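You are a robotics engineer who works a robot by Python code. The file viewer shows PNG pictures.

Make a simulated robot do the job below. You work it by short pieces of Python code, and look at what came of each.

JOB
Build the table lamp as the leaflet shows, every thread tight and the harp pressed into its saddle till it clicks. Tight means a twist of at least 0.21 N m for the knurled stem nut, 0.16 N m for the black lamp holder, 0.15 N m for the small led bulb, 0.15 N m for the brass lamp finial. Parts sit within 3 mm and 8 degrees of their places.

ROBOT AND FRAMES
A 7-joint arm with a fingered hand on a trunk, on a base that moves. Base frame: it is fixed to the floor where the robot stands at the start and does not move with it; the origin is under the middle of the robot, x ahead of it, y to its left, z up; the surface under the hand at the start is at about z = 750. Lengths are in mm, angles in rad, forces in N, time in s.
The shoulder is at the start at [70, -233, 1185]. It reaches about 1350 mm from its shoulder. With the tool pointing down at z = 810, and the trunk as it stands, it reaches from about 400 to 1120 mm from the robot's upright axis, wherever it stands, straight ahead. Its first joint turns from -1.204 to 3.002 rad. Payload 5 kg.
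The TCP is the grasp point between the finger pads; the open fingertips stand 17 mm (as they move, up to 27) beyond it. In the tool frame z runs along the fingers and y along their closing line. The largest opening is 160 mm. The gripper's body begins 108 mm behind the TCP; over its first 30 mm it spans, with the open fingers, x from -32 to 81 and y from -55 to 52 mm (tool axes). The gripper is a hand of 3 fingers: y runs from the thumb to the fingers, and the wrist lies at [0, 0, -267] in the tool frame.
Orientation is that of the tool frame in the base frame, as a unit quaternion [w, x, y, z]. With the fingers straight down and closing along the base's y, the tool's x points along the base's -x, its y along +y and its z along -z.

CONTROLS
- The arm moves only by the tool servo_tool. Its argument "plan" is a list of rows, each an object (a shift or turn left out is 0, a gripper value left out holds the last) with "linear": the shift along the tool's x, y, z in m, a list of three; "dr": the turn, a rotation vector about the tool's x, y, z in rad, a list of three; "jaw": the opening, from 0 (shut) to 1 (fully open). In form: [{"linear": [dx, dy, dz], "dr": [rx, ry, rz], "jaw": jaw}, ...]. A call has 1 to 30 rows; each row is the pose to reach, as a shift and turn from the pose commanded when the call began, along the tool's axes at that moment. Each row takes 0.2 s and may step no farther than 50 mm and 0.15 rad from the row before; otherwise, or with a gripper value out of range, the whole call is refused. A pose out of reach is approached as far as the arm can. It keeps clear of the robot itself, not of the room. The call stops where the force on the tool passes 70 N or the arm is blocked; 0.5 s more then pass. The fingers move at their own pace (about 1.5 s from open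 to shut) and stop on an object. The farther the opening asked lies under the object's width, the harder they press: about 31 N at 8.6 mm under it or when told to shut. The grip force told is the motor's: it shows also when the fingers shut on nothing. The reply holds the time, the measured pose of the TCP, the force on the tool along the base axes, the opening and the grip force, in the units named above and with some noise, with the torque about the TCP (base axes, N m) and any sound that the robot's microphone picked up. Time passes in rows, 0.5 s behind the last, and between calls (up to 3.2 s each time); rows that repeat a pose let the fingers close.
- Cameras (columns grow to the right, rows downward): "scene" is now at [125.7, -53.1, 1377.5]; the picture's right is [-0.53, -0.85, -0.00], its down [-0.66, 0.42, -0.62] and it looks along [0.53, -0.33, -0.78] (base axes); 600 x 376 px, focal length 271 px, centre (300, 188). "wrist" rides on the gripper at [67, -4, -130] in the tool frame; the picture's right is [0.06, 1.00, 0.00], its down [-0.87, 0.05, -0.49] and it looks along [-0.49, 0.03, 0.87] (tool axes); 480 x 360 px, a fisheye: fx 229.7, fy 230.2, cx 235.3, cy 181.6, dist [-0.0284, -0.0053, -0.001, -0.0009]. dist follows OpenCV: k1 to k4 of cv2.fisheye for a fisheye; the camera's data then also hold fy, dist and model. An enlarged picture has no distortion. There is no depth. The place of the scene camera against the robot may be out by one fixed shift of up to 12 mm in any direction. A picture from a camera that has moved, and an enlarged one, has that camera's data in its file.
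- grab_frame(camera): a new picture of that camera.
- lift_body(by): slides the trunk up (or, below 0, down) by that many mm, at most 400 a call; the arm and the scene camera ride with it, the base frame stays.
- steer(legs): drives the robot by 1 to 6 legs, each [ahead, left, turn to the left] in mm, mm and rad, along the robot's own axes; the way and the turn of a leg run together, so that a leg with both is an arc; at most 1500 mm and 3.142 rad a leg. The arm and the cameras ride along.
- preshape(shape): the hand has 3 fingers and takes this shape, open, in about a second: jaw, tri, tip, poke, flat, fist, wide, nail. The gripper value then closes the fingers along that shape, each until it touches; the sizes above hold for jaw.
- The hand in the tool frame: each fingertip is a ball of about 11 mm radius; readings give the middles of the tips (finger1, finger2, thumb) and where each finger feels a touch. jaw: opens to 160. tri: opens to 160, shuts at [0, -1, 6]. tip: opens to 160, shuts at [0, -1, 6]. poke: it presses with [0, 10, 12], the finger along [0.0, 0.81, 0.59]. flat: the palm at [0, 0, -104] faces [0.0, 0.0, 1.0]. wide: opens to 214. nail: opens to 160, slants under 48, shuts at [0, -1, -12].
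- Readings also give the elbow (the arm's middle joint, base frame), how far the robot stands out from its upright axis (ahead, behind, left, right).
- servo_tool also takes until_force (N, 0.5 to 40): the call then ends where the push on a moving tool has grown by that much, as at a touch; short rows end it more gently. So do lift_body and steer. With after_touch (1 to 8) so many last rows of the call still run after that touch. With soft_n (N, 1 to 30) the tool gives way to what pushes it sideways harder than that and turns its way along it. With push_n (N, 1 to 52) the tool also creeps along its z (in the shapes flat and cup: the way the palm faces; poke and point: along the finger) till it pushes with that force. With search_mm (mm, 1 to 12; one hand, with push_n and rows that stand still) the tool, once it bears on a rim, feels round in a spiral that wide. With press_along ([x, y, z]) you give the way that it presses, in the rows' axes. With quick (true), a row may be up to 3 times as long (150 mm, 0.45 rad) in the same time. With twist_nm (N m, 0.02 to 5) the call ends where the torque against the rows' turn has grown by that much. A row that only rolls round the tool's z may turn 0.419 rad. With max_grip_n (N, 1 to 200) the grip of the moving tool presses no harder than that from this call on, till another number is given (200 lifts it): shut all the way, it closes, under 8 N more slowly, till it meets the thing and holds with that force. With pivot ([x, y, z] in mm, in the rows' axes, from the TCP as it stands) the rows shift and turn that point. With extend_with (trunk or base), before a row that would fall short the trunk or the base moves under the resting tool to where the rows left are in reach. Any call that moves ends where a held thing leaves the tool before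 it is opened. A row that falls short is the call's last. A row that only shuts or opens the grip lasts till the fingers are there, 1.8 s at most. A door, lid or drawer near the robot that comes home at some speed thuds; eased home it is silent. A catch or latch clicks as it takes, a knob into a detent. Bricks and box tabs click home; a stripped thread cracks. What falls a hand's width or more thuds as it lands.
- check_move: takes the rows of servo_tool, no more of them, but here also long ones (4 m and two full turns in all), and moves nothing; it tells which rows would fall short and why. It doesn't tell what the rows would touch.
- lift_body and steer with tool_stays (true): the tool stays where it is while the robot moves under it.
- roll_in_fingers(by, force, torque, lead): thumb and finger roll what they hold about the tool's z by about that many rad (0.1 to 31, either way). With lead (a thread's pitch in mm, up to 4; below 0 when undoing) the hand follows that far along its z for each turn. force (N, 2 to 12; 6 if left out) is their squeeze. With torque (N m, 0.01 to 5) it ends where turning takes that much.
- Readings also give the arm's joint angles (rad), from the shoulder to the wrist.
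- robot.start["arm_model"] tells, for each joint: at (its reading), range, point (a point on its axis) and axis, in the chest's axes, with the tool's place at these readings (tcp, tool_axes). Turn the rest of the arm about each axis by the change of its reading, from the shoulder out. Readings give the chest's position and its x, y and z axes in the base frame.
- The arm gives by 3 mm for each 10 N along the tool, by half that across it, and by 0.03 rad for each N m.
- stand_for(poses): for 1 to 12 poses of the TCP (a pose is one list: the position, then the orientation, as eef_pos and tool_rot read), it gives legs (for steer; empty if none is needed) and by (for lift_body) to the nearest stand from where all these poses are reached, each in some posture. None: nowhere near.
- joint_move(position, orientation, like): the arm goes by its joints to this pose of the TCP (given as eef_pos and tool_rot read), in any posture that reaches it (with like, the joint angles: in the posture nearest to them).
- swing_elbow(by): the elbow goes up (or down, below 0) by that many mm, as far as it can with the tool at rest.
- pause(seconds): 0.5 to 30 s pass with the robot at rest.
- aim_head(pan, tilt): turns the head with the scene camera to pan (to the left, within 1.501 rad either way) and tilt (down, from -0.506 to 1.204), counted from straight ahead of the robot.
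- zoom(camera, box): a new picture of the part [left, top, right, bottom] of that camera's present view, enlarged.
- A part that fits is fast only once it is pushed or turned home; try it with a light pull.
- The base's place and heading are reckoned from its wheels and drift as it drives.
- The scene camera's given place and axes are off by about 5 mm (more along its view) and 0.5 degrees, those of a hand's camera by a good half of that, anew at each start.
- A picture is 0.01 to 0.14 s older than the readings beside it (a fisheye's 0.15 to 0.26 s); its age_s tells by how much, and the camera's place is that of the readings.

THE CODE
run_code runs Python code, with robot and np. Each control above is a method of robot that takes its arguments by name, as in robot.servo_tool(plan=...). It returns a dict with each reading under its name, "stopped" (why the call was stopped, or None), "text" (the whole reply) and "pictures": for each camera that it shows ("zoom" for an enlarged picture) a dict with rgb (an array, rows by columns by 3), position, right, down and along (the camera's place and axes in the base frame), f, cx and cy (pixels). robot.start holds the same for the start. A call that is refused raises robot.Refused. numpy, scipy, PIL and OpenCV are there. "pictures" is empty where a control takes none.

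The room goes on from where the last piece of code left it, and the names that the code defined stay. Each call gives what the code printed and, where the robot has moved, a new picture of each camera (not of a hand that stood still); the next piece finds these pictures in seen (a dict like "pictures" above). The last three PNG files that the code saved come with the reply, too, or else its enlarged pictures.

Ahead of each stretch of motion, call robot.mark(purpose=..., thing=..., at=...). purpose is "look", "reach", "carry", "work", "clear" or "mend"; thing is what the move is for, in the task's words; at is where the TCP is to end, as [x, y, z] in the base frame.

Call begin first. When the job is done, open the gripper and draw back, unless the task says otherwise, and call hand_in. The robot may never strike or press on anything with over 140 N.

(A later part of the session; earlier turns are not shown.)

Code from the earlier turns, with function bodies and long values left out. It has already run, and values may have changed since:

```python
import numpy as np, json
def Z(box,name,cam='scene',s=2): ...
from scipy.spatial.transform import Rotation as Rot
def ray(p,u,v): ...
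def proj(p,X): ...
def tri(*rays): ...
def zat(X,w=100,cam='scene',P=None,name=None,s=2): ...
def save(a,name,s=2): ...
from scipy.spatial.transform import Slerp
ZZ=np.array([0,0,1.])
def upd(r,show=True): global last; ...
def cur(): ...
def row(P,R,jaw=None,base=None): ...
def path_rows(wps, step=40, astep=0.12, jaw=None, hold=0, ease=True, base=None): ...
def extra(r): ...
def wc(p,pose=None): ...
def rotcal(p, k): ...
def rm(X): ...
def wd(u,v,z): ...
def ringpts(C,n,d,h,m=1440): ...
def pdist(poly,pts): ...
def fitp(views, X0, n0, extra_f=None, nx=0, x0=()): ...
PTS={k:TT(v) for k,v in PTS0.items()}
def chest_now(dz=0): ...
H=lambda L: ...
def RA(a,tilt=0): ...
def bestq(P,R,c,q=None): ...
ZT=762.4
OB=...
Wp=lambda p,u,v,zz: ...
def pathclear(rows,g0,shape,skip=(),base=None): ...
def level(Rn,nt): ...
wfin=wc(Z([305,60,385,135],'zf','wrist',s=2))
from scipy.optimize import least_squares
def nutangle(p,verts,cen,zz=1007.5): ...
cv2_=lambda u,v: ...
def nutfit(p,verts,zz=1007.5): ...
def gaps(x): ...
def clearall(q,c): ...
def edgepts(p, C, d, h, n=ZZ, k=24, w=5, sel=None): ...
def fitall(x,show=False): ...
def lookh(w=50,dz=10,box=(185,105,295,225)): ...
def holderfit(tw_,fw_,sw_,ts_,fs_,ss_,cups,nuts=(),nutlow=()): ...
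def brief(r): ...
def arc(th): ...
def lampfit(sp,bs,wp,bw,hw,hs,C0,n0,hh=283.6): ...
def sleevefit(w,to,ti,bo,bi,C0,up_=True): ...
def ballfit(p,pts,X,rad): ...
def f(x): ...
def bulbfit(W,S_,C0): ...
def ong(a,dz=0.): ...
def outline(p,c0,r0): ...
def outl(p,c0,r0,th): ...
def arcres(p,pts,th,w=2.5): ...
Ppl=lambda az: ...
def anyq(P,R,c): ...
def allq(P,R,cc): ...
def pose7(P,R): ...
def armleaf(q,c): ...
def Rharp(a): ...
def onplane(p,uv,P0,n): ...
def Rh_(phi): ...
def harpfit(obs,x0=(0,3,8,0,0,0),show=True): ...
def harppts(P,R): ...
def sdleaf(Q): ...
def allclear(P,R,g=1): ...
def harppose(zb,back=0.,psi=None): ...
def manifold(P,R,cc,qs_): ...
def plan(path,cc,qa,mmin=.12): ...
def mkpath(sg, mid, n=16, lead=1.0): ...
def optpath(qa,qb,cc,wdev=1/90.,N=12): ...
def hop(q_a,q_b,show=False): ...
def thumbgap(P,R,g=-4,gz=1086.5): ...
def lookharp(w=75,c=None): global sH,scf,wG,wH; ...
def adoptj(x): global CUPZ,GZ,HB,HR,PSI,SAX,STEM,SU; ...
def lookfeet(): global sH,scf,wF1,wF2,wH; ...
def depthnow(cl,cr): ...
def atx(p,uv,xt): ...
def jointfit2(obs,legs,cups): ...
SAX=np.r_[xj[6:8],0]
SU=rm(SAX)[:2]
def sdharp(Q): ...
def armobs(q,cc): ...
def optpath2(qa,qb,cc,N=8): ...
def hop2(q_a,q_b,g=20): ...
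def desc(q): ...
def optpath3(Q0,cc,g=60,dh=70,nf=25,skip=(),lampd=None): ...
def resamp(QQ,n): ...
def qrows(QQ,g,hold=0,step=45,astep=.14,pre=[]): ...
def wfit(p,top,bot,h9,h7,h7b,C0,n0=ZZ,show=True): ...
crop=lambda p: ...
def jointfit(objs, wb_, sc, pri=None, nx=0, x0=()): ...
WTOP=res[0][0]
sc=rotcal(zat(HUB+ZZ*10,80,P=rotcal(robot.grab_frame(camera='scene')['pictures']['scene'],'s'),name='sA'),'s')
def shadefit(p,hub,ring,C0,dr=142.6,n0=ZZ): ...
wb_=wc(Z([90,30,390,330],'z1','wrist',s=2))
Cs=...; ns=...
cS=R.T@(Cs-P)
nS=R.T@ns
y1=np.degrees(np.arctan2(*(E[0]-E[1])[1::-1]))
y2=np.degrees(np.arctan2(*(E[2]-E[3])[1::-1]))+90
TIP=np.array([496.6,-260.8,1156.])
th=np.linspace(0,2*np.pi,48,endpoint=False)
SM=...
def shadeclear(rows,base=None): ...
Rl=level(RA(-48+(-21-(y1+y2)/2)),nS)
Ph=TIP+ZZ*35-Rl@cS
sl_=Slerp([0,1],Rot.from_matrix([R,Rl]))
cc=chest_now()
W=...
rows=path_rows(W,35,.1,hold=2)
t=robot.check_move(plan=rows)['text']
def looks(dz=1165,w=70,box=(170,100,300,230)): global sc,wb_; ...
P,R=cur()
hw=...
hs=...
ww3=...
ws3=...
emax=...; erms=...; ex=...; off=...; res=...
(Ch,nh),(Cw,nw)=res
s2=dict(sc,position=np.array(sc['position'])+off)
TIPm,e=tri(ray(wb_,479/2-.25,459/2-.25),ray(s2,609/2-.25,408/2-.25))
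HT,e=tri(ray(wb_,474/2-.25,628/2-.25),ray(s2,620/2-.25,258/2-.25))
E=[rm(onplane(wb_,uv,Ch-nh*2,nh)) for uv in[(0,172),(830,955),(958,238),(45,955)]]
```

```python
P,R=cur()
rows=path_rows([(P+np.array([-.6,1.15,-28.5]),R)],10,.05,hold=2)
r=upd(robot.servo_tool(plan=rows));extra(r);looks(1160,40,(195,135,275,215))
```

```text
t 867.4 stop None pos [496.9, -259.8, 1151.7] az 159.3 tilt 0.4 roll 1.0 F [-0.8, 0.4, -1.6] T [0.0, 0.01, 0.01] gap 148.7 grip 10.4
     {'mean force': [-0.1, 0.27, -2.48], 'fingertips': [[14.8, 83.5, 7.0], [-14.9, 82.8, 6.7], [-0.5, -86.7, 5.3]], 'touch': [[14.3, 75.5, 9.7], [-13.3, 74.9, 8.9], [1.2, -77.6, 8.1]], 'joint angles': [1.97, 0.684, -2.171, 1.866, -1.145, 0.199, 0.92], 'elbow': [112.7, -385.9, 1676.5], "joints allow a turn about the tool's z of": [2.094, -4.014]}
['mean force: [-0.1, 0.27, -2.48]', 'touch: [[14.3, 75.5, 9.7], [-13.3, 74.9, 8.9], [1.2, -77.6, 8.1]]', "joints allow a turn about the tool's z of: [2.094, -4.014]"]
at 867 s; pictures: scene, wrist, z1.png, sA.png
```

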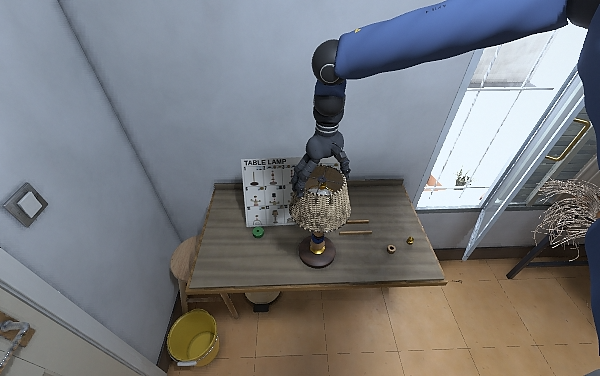

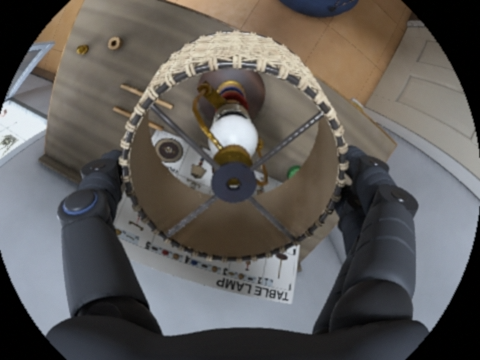

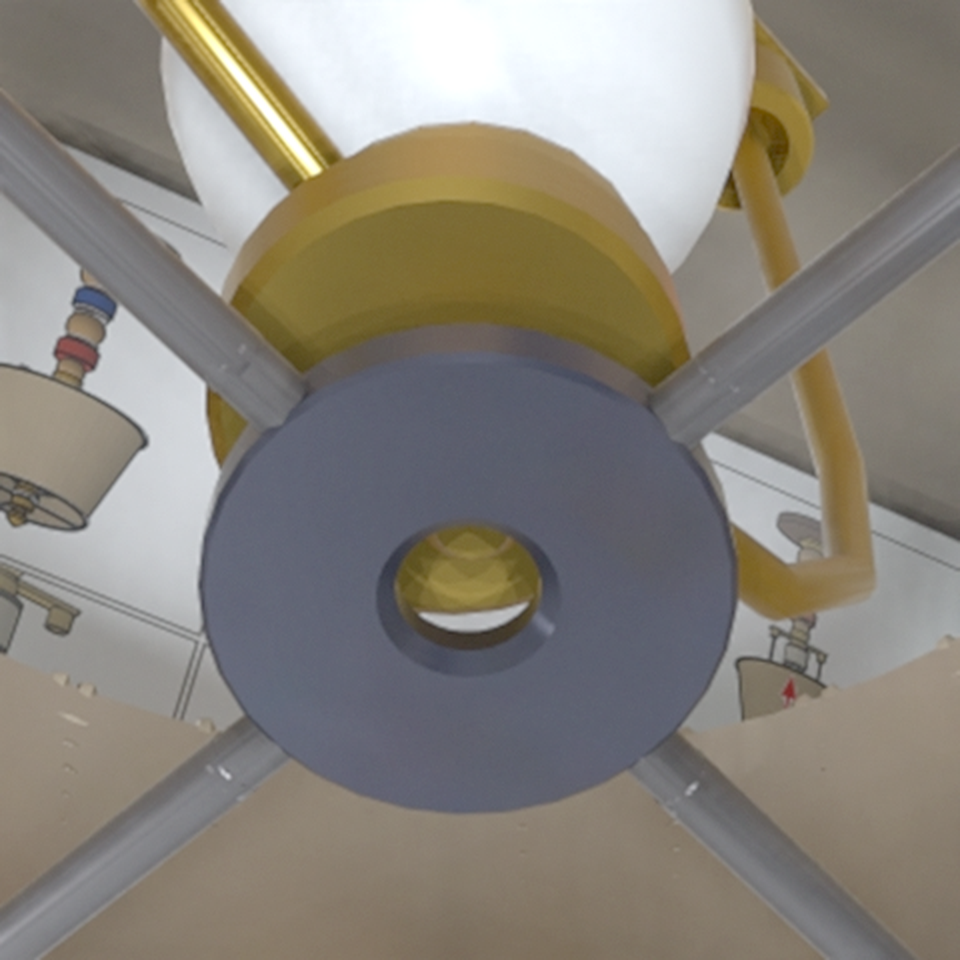

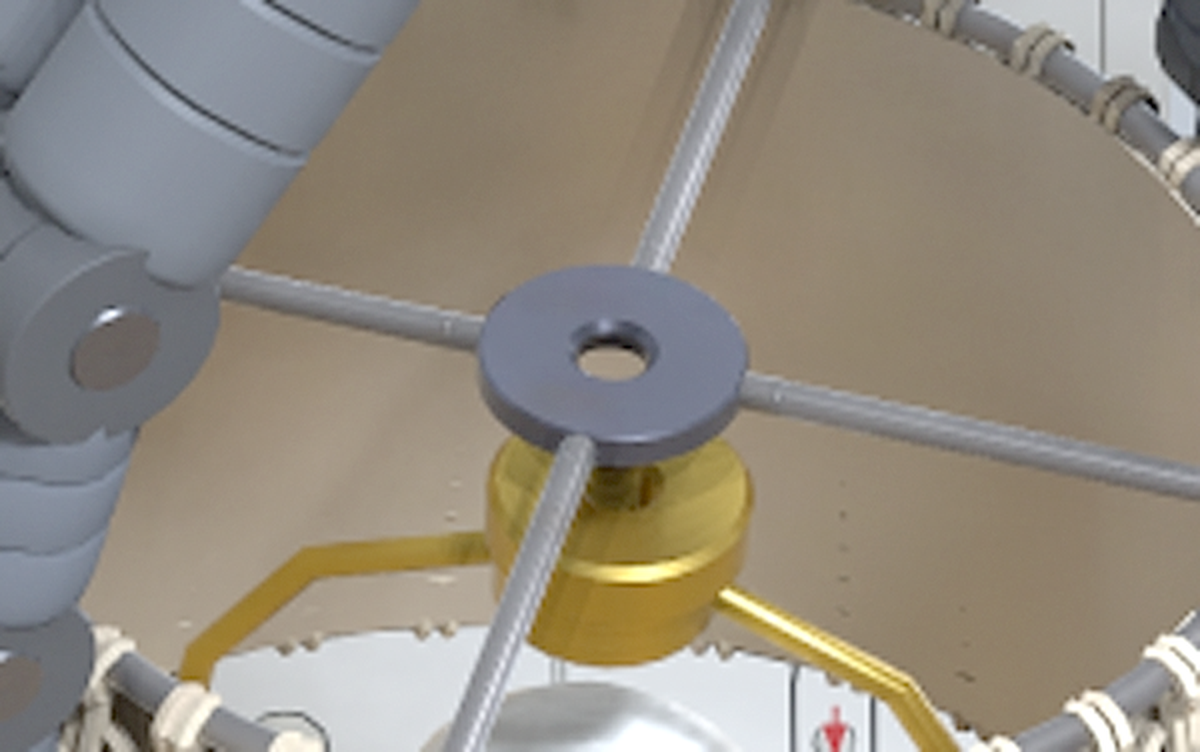

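```python
P,R=cur()
hw=[(lambda x:x[0],0,H([(200,585),(225,685),(320,778),(468,813),(615,778),(708,690),(738,590),(712,485),(228,480),(468,358)])),(lambda x:x[0],lambda x:-x[1],H([(340,355),(400,331),(470,323),(540,331),(610,358)])),(9.4,0,H([(377,598),(402,653),(468,677),(534,653),(559,598)])),(7.4,lambda x:-x[1]+.8,H([(395,582),(418,620),(468,633),(518,620),(542,582)]))]
hs=[(lambda x:x[0],0,H([(479,352),(512,292),(612,265),(710,290),(749,356),(718,418),(630,446),(520,422)])),(lambda x:x[0],lambda x:-x[1],H([(510,430),(625,465),(710,438)])),(9.4,0,H([(568,349),(583,326),(614,317),(644,326),(660,349),(644,373),(614,381),(583,373)]))]
ww3=[(26.5,0,H([(262,310),(330,240),(400,208),(465,199),(530,208),(600,245),(660,315)])),(28.4,-1,H([(207,410),(212,445),(240,300),(320,218),(465,175),(605,220),(680,320)])),(28.4,-6.2,H([(350,155),(410,128),(465,121),(520,128),(580,158)]))]
ws3=[(26.5,0,H([(725,440),(745,480),(735,520),(690,555),(625,568),(585,566),(505,520),(495,480)])),(28.4,-1,H([(487,495),(753,495),(625,582),(700,562)]))]
res,off,ex,emax,erms=jointfit([(P+R@cS,ZZ,hw,hs),(Cw,ZZ,ww3,ws3)],wb_,sc,pri=lambda r_,ex:[r_[1][1][0]*60,r_[1][1][1]*60,(ex[0]-27.9)*3,((R.T@(r_[0][0]-P))[2]+10.)*.5],nx=2,x0=[27.9,3])
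(Ch,nh),(Cw,nw)=res;print(off,ex,emax,erms,'\nhub',Ch,nh,R.T@(Ch-P),'washer',Cw,nw,'diff',Cw-Ch)
t_=Wp(wb_,470,522,Cw[2]+13);print('tip',t_,t_-Ch)
print(proj(sc,np.array([Cw,Cw+ZZ*18]))*2)
```

```text
[0.82 1.23 1.2 ] [27.88  3.25] 6.28 1.96 
hub [ 497.12 -261.1  1161.87] [0.   0.01 1.  ] [ -0.73  -0.96 -10.18] washer [ 495.08 -261.02 1144.01] [0.1  0.01 0.99] diff [ -2.04   0.08 -17.86]
tip [ 495.5  -260.48 1157.01] [-1.61  0.62 -4.86]
[[606.27 480.67]
 [615.58 352.12]]
at 867 s; pictures: none, as the robot has not moved
```

```python
P,R=cur();dxy=np.array([-1.6,.5,0])
rows=[row(P+dxy*min(1,d/.6)-ZZ*d,R) for d in(.3,.8,2,3.2,4.4,5.8,7.4,9,10.6,12,13,14,14.8,15.6,16.4)]
r=upd(robot.servo_tool(plan=rows,until_force=1.8));extra(r);looks(1150,40,(195,135,275,215))
```

```text
t 870.9 stop stopped in row 15: the force on the tool changed by as much as was asked; the commanded pose now lies on the row's line, as far along as the tool got pos [495.3, -258.1, 1138.4] az 159.3 tilt 0.4 roll 1.0 F [0.0, 0.2, -1.3] T [-0.03, -0.03, -0.04] gap 149.3 grip 9.5
     {'fingertips': [[14.8, 83.5, 7.0], [-14.9, 82.8, 6.7], [-0.5, -86.7, 5.3]], 'touch': [[14.6, 75.1, 8.8], [-12.9, 74.9, 8.7], [1.1, -78.0, 7.4]], 'joint angles': [1.951, 0.686, -2.169, 1.868, -1.138, 0.18, 0.92], 'elbow': [109.4, -386.6, 1669.4], "joints allow a turn about the tool's z of": [2.094, -4.014], 'stopped in row 15': "the force on the tool changed by as much as was asked; the commanded pose now lies on the row's line, as far along as the tool got"}
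['touch: [[14.6, 75.1, 8.8], [-12.9, 74.9, 8.7], [1.1, -78.0, 7.4]]', "joints allow a turn about the tool's z of: [2.094, -4.014]", "stopped in row 15: the force on the tool changed by as much as was asked; the commanded pose now lies on the row's line, as far along as the tool got"]
at 871 s; pictures: scene, wrist, z1.png, sA.png
```

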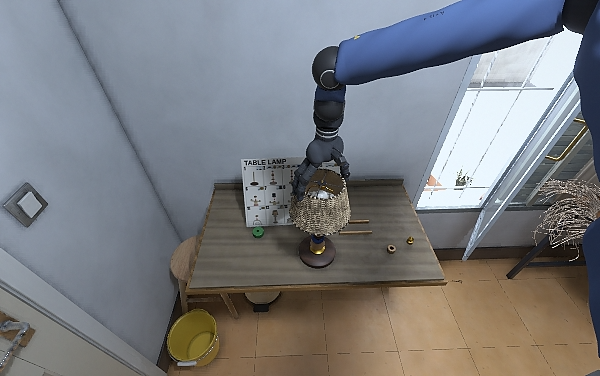

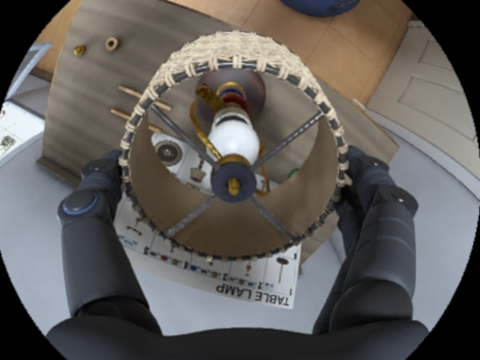

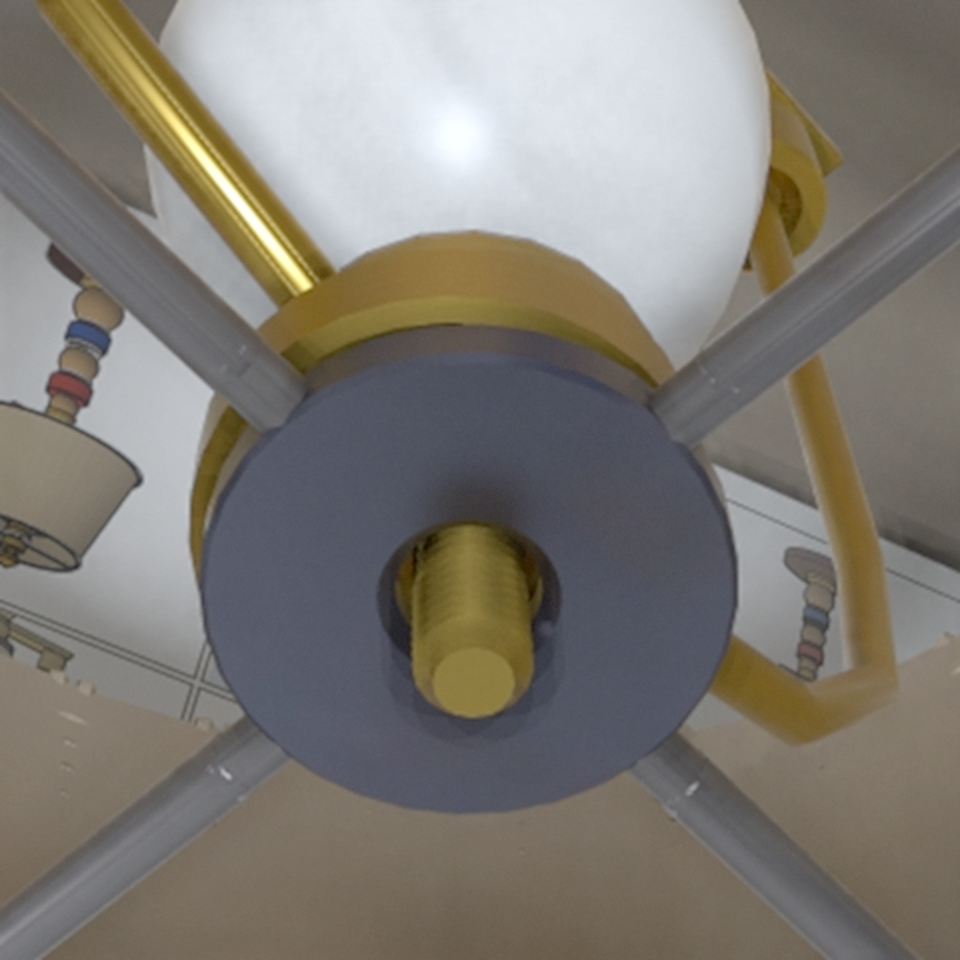

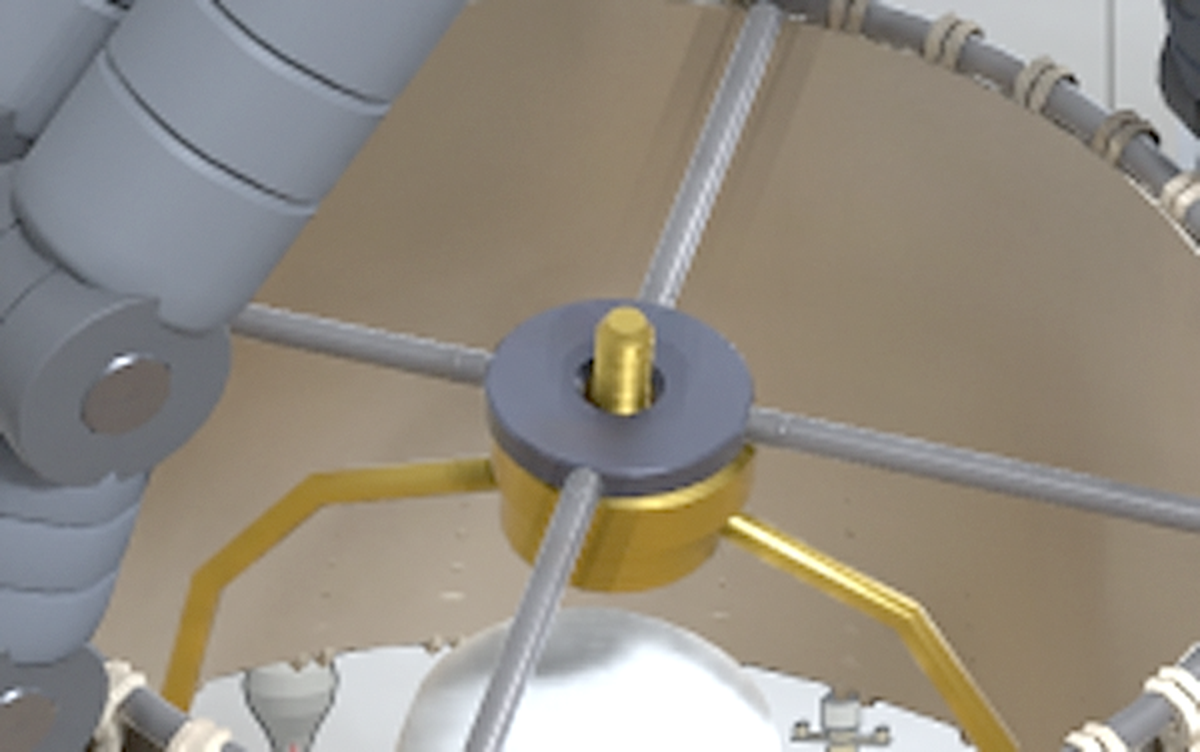

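```python
P,R=cur();POSE_SP=(P,R)
robot.mark(purpose='clear',thing='shade',at=[float(v) for v in P+ZZ*60])
g=186/214
rows=[row(P-ZZ*.7,R,jaw=g),row(P-ZZ*.7,R,jaw=g),row(P+ZZ*8,R,jaw=g),row(P+ZZ*28,R,jaw=g),row(P+ZZ*50,R,jaw=g),row(P+ZZ*58,R,jaw=g),row(P+ZZ*58,R,jaw=g)]
r=upd(robot.servo_tool(plan=rows));extra(r);looks(1120,90,(140,50,330,240))
wf2=wc(Z([62,30,102,70],'z2','wrist',s=2))
```

```text
t 873.8 stop None pos [494.3, -260.3, 1197.5] az 159.3 tilt 0.4 roll 1.0 F [0.5, -0.3, -0.7] T [0.0, 0.02, 0.01] gap 184.5 grip 0.1
     {'fingertips': [[15.3, 103.9, -1.8], [-14.8, 102.9, -1.7], [-0.1, -104.6, -2.7]], 'joint angles': [2.021, 0.696, -2.143, 1.88, -1.194, 0.244, 0.92], 'elbow': [97.6, -382.3, 1694.9], "joints allow a turn about the tool's z of": [2.094, -4.014]}
["joints allow a turn about the tool's z of: [2.094, -4.014]"]
at 874 s; pictures: scene, wrist, z1.png, sA.png, z2.png
```

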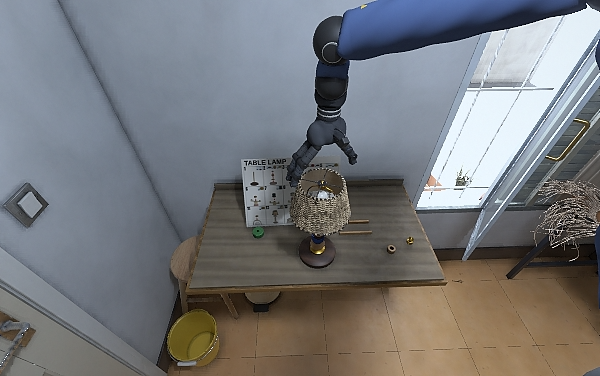

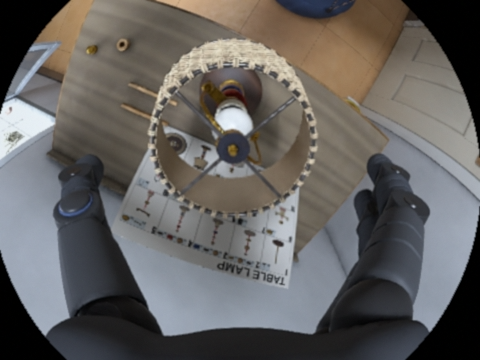

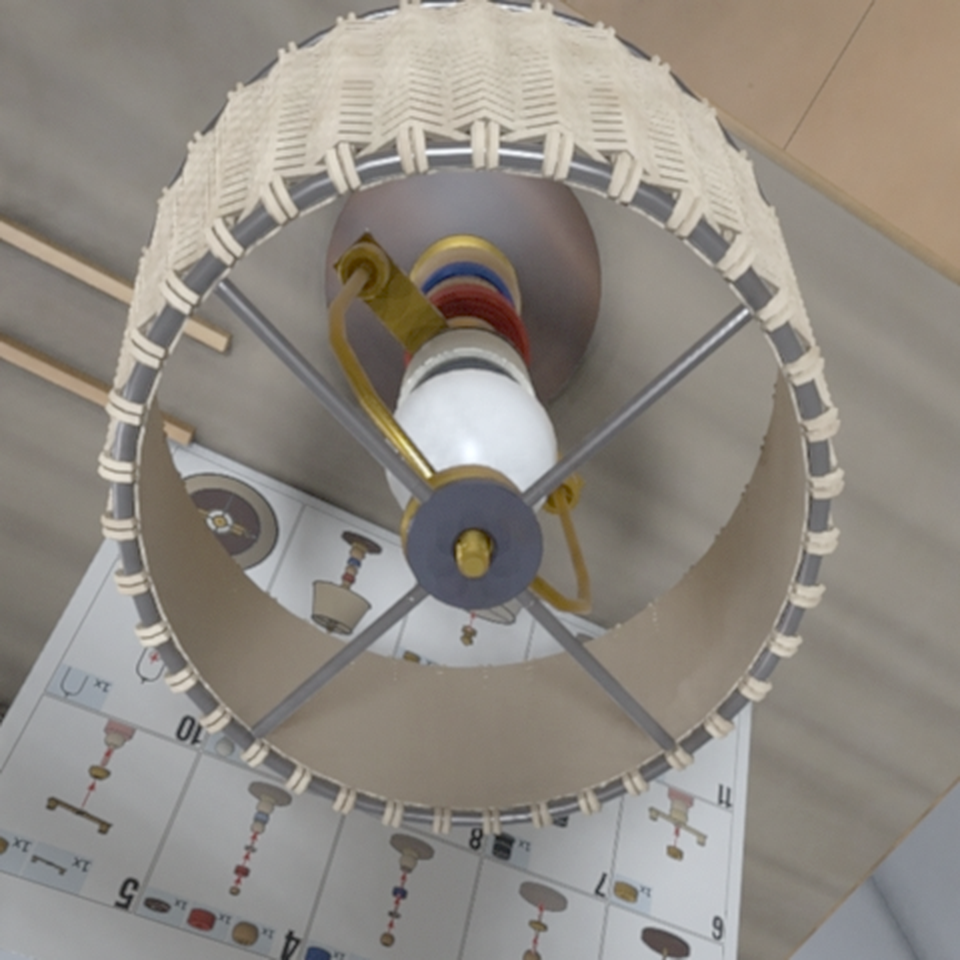

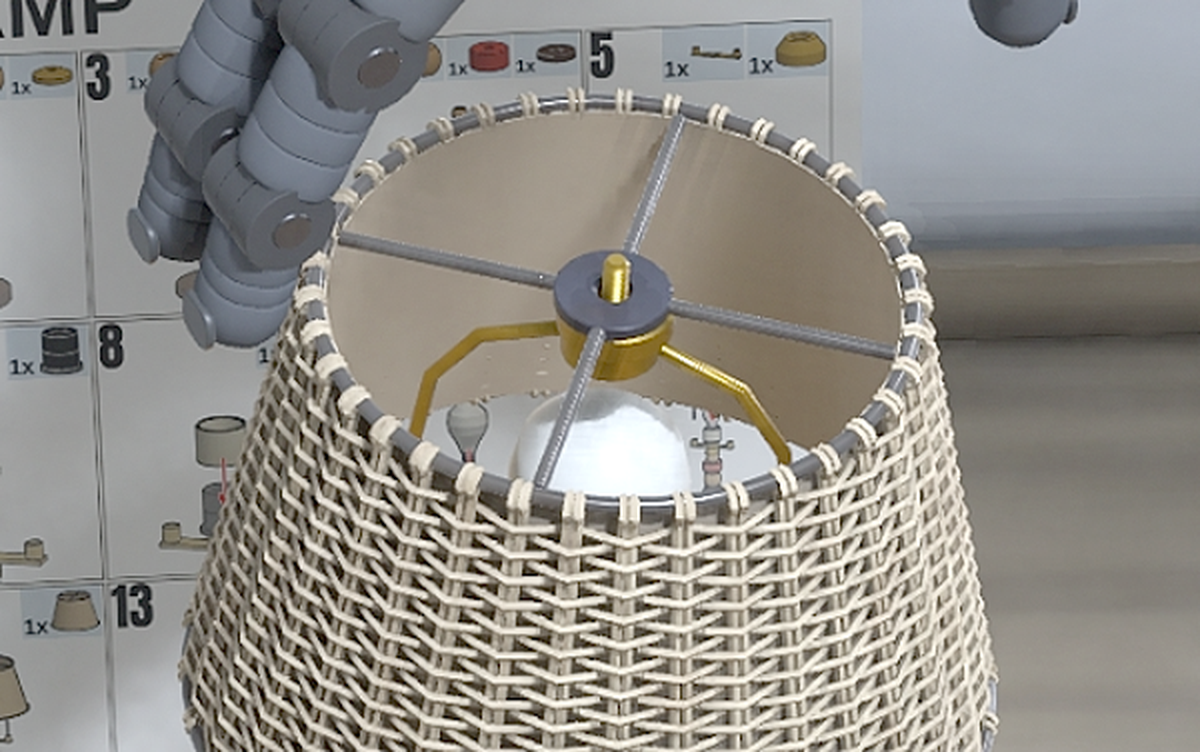

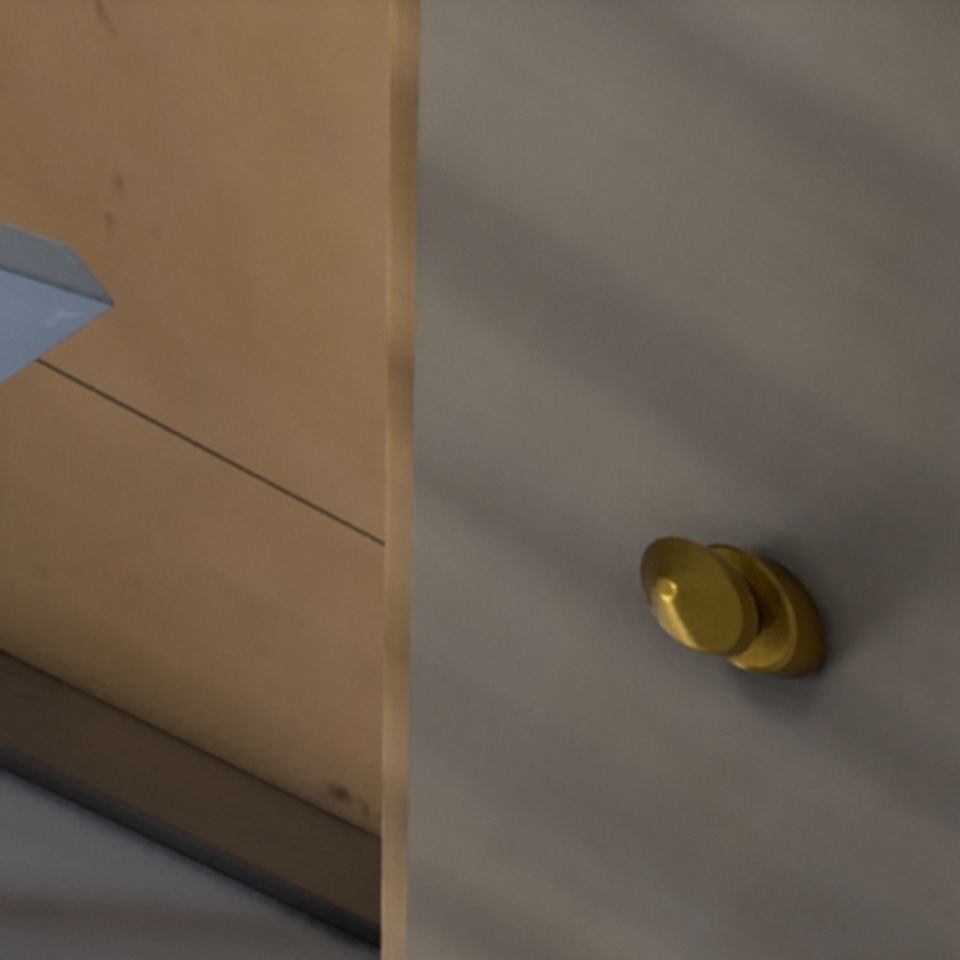

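```python
def sdshade2(Q):
    t=np.clip((1148-Q[:,2])/134,0,1);return np.hypot(np.maximum((np.hypot(Q[:,0]-SU[0],Q[:,1]-SU[1])-(75+t*32))*.97,0),np.maximum(np.maximum(Q[:,2]-1149,1012-Q[:,2]),0))
OB['shade']=sdshade2
sf=rotcal(zat(np.r_[PTS['finial'][:2],780],20,P=rotcal(robot.grab_frame(camera='scene')['pictures']['scene'],'s'),name='sA'),'s')
save(np.clip((sf['rgb']/255.)**.6*290,0,255),'sA',2)
save(np.clip((wfin['rgb']/255.)**.6*290,0,255),'z1',2)
print(wfin['position'],rm(np.array(wfin['position'])),sf['position'],rm(np.array(sf['position'])))
```

```text
[ 207.04 -614.21  896.94] [933.98 211.92 896.94] [ 119.71  246.73 1721.16] [ 371.56 -445.75 1721.16]
at 874 s; pictures: sA.png, z1.png
```

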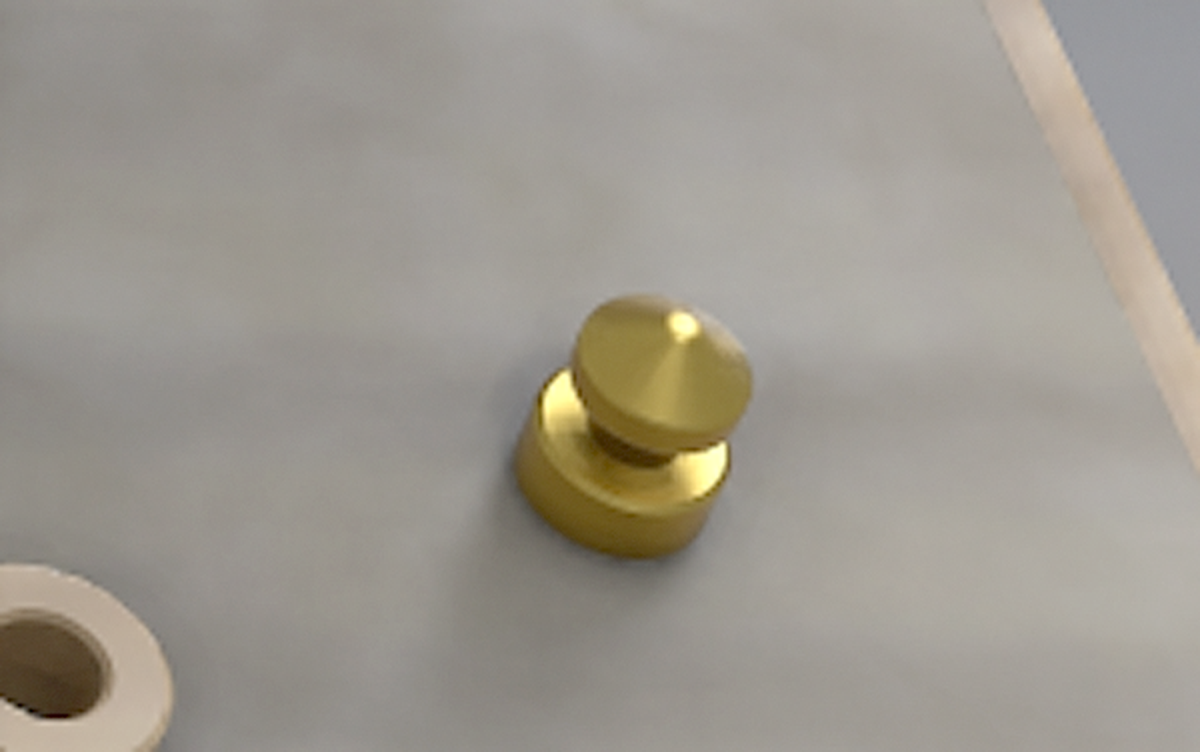

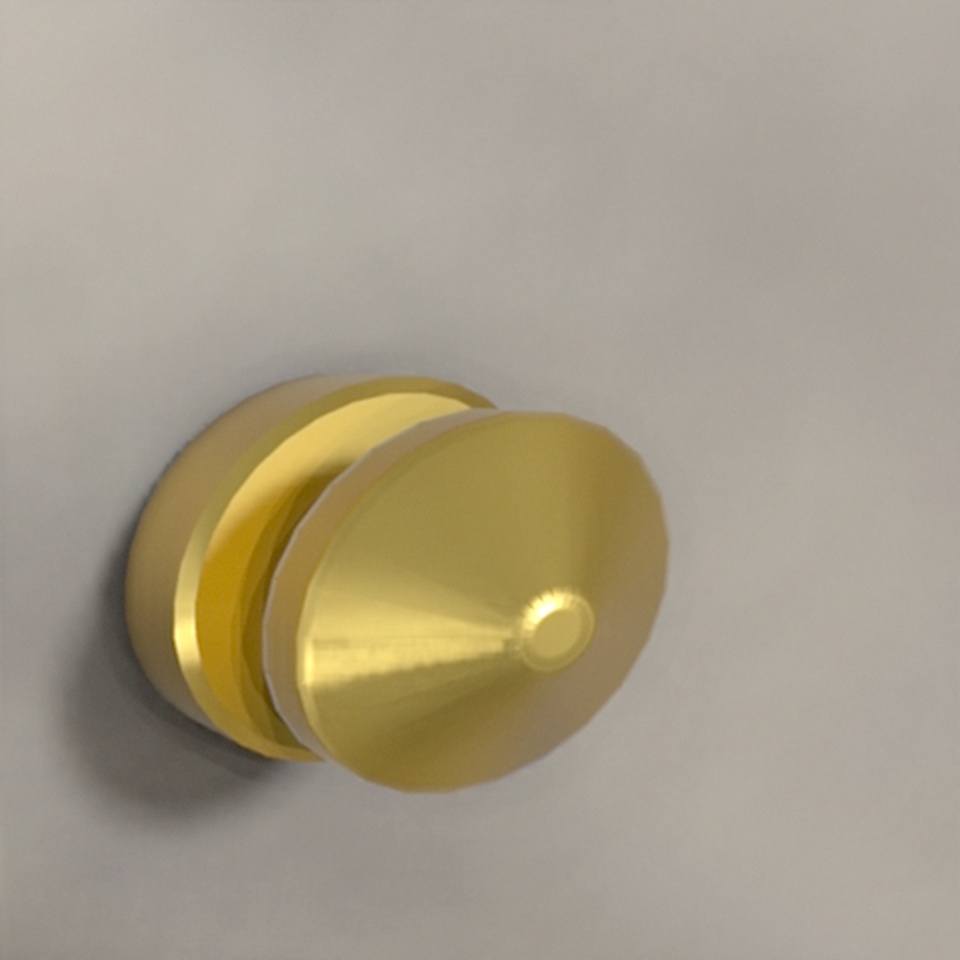

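```python
vw=[(wfin,{'b0':[(125,590),(140,520),(190,447),(250,398),(310,376),(140,660)],'b1':[(174,625),(190,540),(240,460),(320,398),(400,377),(460,386),(195,700),(240,745)],'b2':[(196,630),(215,535),(280,447),(350,404),(420,392)],'h0':[(263,645),(275,575),(330,490),(400,433),(475,409),(285,720)],'h1':[(298,670),(312,585),(380,482),(470,422),(565,414),(635,450),(668,540),(655,620),(605,705),(520,765),(440,792),(365,780),(318,735)],'t':[(528,640),(545,612),(572,609),(584,630),(568,658),(540,662)]}),
    (sf,{'b0':[(516,470),(530,508),(580,545),(640,559),(690,543)],'b1':[(537,410),(545,445),(585,490),(650,515),(710,497),(731,460)],'h0':[(575,380),(595,412),(640,442),(690,450),(735,430)],'h1':[(572,360),(595,315),(645,294),(700,308),(742,348),(752,390)],'t':[(670,325),(684,313),(698,325),(684,337)]})]
def ff(x):
    d0,h1,d2,h2,d3,h3,d4,h4=x[4:];rg={'b0':(d0,.8),'b1':(d0,h1),'b2':(d0-2,h1+1),'h0':(d2,h2),'h1':(d3,h3),'t':(d4,h4)};out=[]
    for i,(p,D) in enumerate(vw):
        C=np.r_[x[2*i:2*i+2],ZT]
        for k,pts in D.items():out+=pdist(np.array(proj(p,ringpts(C,ZZ,*rg[k],240))),np.array(H(pts)))
    return out
rr=least_squares(ff,[243,-562,243,-562,25,10,22,22,23,25,4,35],loss='soft_l1');print(np.round(rr.x,1),np.abs(rr.fun).max())
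FINX=rr.x
c_=Wp(wf2,667,592,ZT+rr.x[-1]);print(c_,rm(c_))
```

```text
[ 243.8 -562.8  236.9 -562.1   24.9   11.1   22.2   22.9   21.8   27.1    3.1   35.3] 4.943952907035843
[ 238.88 -565.86  797.7 ] [877.02 201.56 797.7 ]
at 874 s; pictures: none, as the robot has not moved
```

```python
GM=214.
FIN=np.array([240.5,-563.5,ZT]);Rf=RA(25);Pf=FIN+ZZ*72-Rf@np.array([0,2.,0])
P,R=cur();sl_=Slerp([0,1],Rot.from_matrix([R,Rf]))
W=[(wd(600,175,1215),sl_(.2).as_matrix()),(wd(760,185,1120),sl_(.55).as_matrix()),(wd(860,200,940),sl_(.9).as_matrix()),(Pf,Rf)]
rows=path_rows(W,42,.13,hold=2,jaw=42/GM)
rows[0]['jaw']=170/GM
print(len(rows),pathclear([dict(rw,jaw=min(1,rw['jaw']*GM/160)) for rw in rows],160,'jaw',skip=('finial',)))
t=robot.check_move(plan=rows)['text'];print(t[:200])
if 'every row is in reach' in t:
    robot.mark(purpose='reach',thing='brass lamp finial',at=[float(v) for v in FIN+ZZ*23])
    r=upd(robot.servo_tool(plan=rows));extra(r)
    wb_=wc(Z([180,90,290,200],'z1','wrist',s=2))
    sc=rotcal(zat(FIN+ZZ*40,40,P=rotcal(robot.grab_frame(camera='scene')['pictures']['scene'],'s'),name='sA'),'s')
```

```text
19 [(40.6, 'shade'), (48.0, 'shade'), (50.5, 'shade'), (51.4, 'shade'), (67.3, 'shade'), (96.2, 'shade'), (125.3, 'shade'), (154.4, 'shade'), (176.6, 'shade'), (195.4, 'shade'), (210.9, 'shade'), (200.9, 'bulbstand'), (167.7, 'bulbstand'), (134.8, 'bulbstand'), (99.9, 'board'), (67.8, 'board'), (55.7, 'board'), (55.7, 'board'), (55.7, 'board')]
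every row is in reach
fingertips at the last pose, as now bent (base frame): [[139.0, -543.0, 836.0], [150.0, -515.0, 835.0], [342.0, -596.0, 837.0]]
t 877.8 stop None pos [241.6, -561.7, 833.3] az 251.4 tilt -0.2 roll 0.1 F [0.0, 1.1, 0.4] T [0.03, -0.01, 0.0] gap 42.6 grip 0.0
     {'mean force': [0.14, 0.0, -0.01], 'fingertips': [[15.1, 30.9, 6.1], [-15.3, 31.2, 6.4], [1.1, -32.3, 4.2]], 'joint angles': [1.525, 1.035, -2.26, 1.414, -0.848, 0.072, -1.405], 'elbow': [-61.5, -436.4, 1480.1], "joints allow a turn about the tool's z of": [4.712, -1.571]}
['mean force: [0.14, 0.0, -0.01]', "joints allow a turn about the tool's z of: [4.712, -1.571]"]
at 878 s; pictures: scene, wrist, z1.png, sA.png
```

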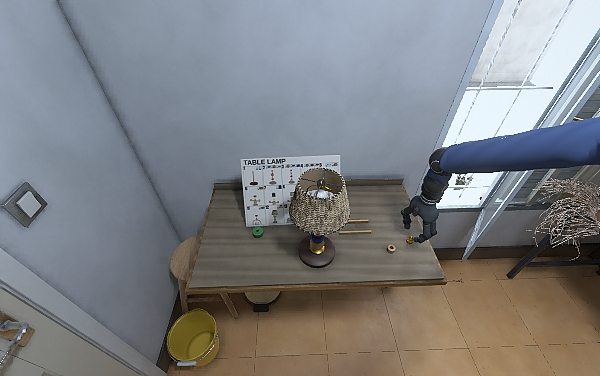

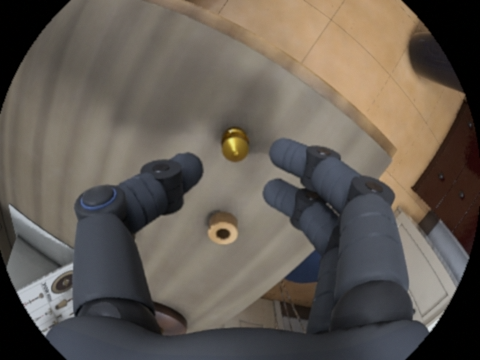

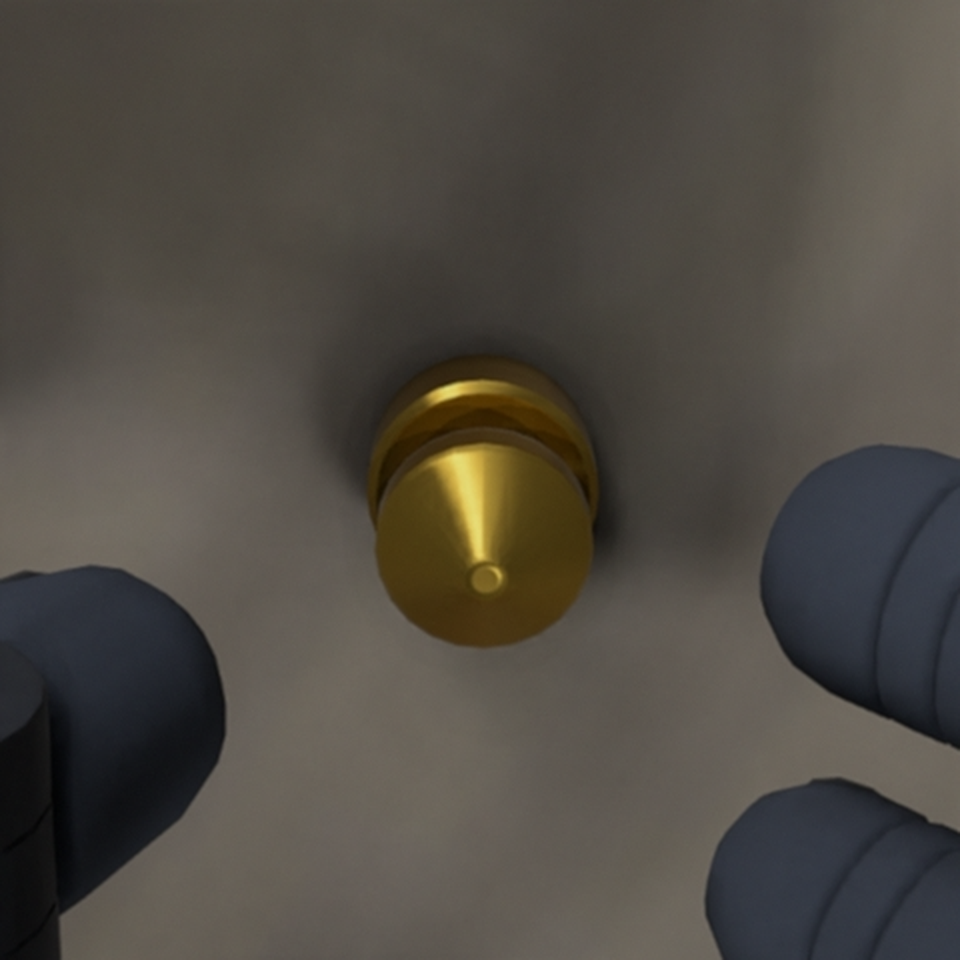

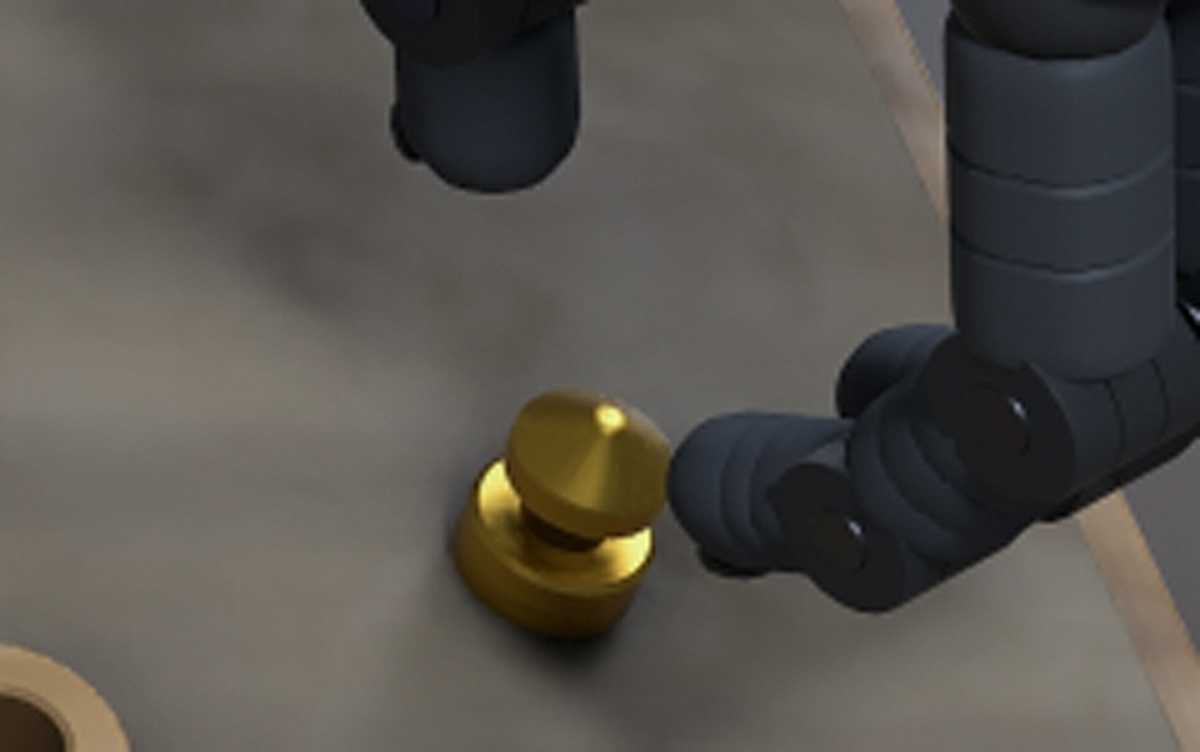

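```python
P,R=cur()
FR={'b0':(24.9,.8),'b1':(24.9,11.1),'b2':(22.9,12.1),'h0':(22.2,22.9),'h1':(21.8,27.1),'t':(3.1,35.3)}
fr=lambda D:[(*FR[k],H(v)) for k,v in D.items()]
D={'b0':[(400,398),(440,365),(485,354),(530,365),(570,400)],'b1':[(368,490),(385,435),(425,395),(485,378),(540,393),(580,433),(600,490)],'h0':[(400,470),(440,438),(485,427),(530,438),(570,470)],'h1':[(375,548),(390,598),(430,634),(485,647),(540,633),(580,595),(594,545),(485,444)],'t':[(472,578),(486,565),(499,578),(486,591)]}
C,n,_,e=fitp([(wb_,fr(D))],FIN,ZZ,extra_f=lambda C,n,x:[(C[2]-ZT)*.5,n[0]*60,n[1]*60]);print(C,n,e,R.T@(C-P))
FIN=np.r_[C[:2],ZT];Rf=RA(25);Pf=FIN+ZZ*23.3-Rf@np.array([-.6,3.,0])
rows=path_rows([(Pf+ZZ*20,Rf),(Pf,Rf)],16,.12,hold=2,jaw=34/GM);print(len(rows),Pf)
r=upd(robot.servo_tool(plan=rows,max_grip_n=8));extra(r)
wb_=wc(Z([185,120,295,230],'z1','wrist',s=2))
sc=rotcal(zat(FIN+ZZ*22,30,P=rotcal(robot.grab_frame(camera='scene')['pictures']['scene'],'s'),name='sA'),'s')
save(np.clip((wb_['rgb']/255.)**.6*280,0,255),'z1',2);save(np.clip((sc['rgb']/255.)**.6*290,0,255),'sA',2)
```

```text
[ 241.39 -561.84  762.16] [-0.   -0.01  1.  ] 1.84 [-0.03 -0.01 71.14]
7 [ 244.04 -563.37  785.7 ]
t 879.2 stop None pos [244.3, -563.8, 787.0] az 251.3 tilt 0.4 roll -0.0 F [-0.4, 0.4, 0.9] T [0.02, 0.01, -0.01] gap 35.6 grip 0.1
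     {'mean force': [0.24, 0.24, -0.34], 'fingertips': [[14.6, 27.1, 6.4], [-15.4, 28.1, 5.6], [-0.2, -29.2, 4.8]], 'joint angles': [1.382, 1.007, -2.152, 1.319, -0.824, 0.072, -1.45], 'elbow': [-46.5, -433.5, 1437.2], "joints allow a turn about the tool's z of": [4.712, -1.745]}
['mean force: [0.24, 0.24, -0.34]', "joints allow a turn about the tool's z of: [4.712, -1.745]"]
at 879 s; pictures: scene, wrist, z1.png, sA.png
```

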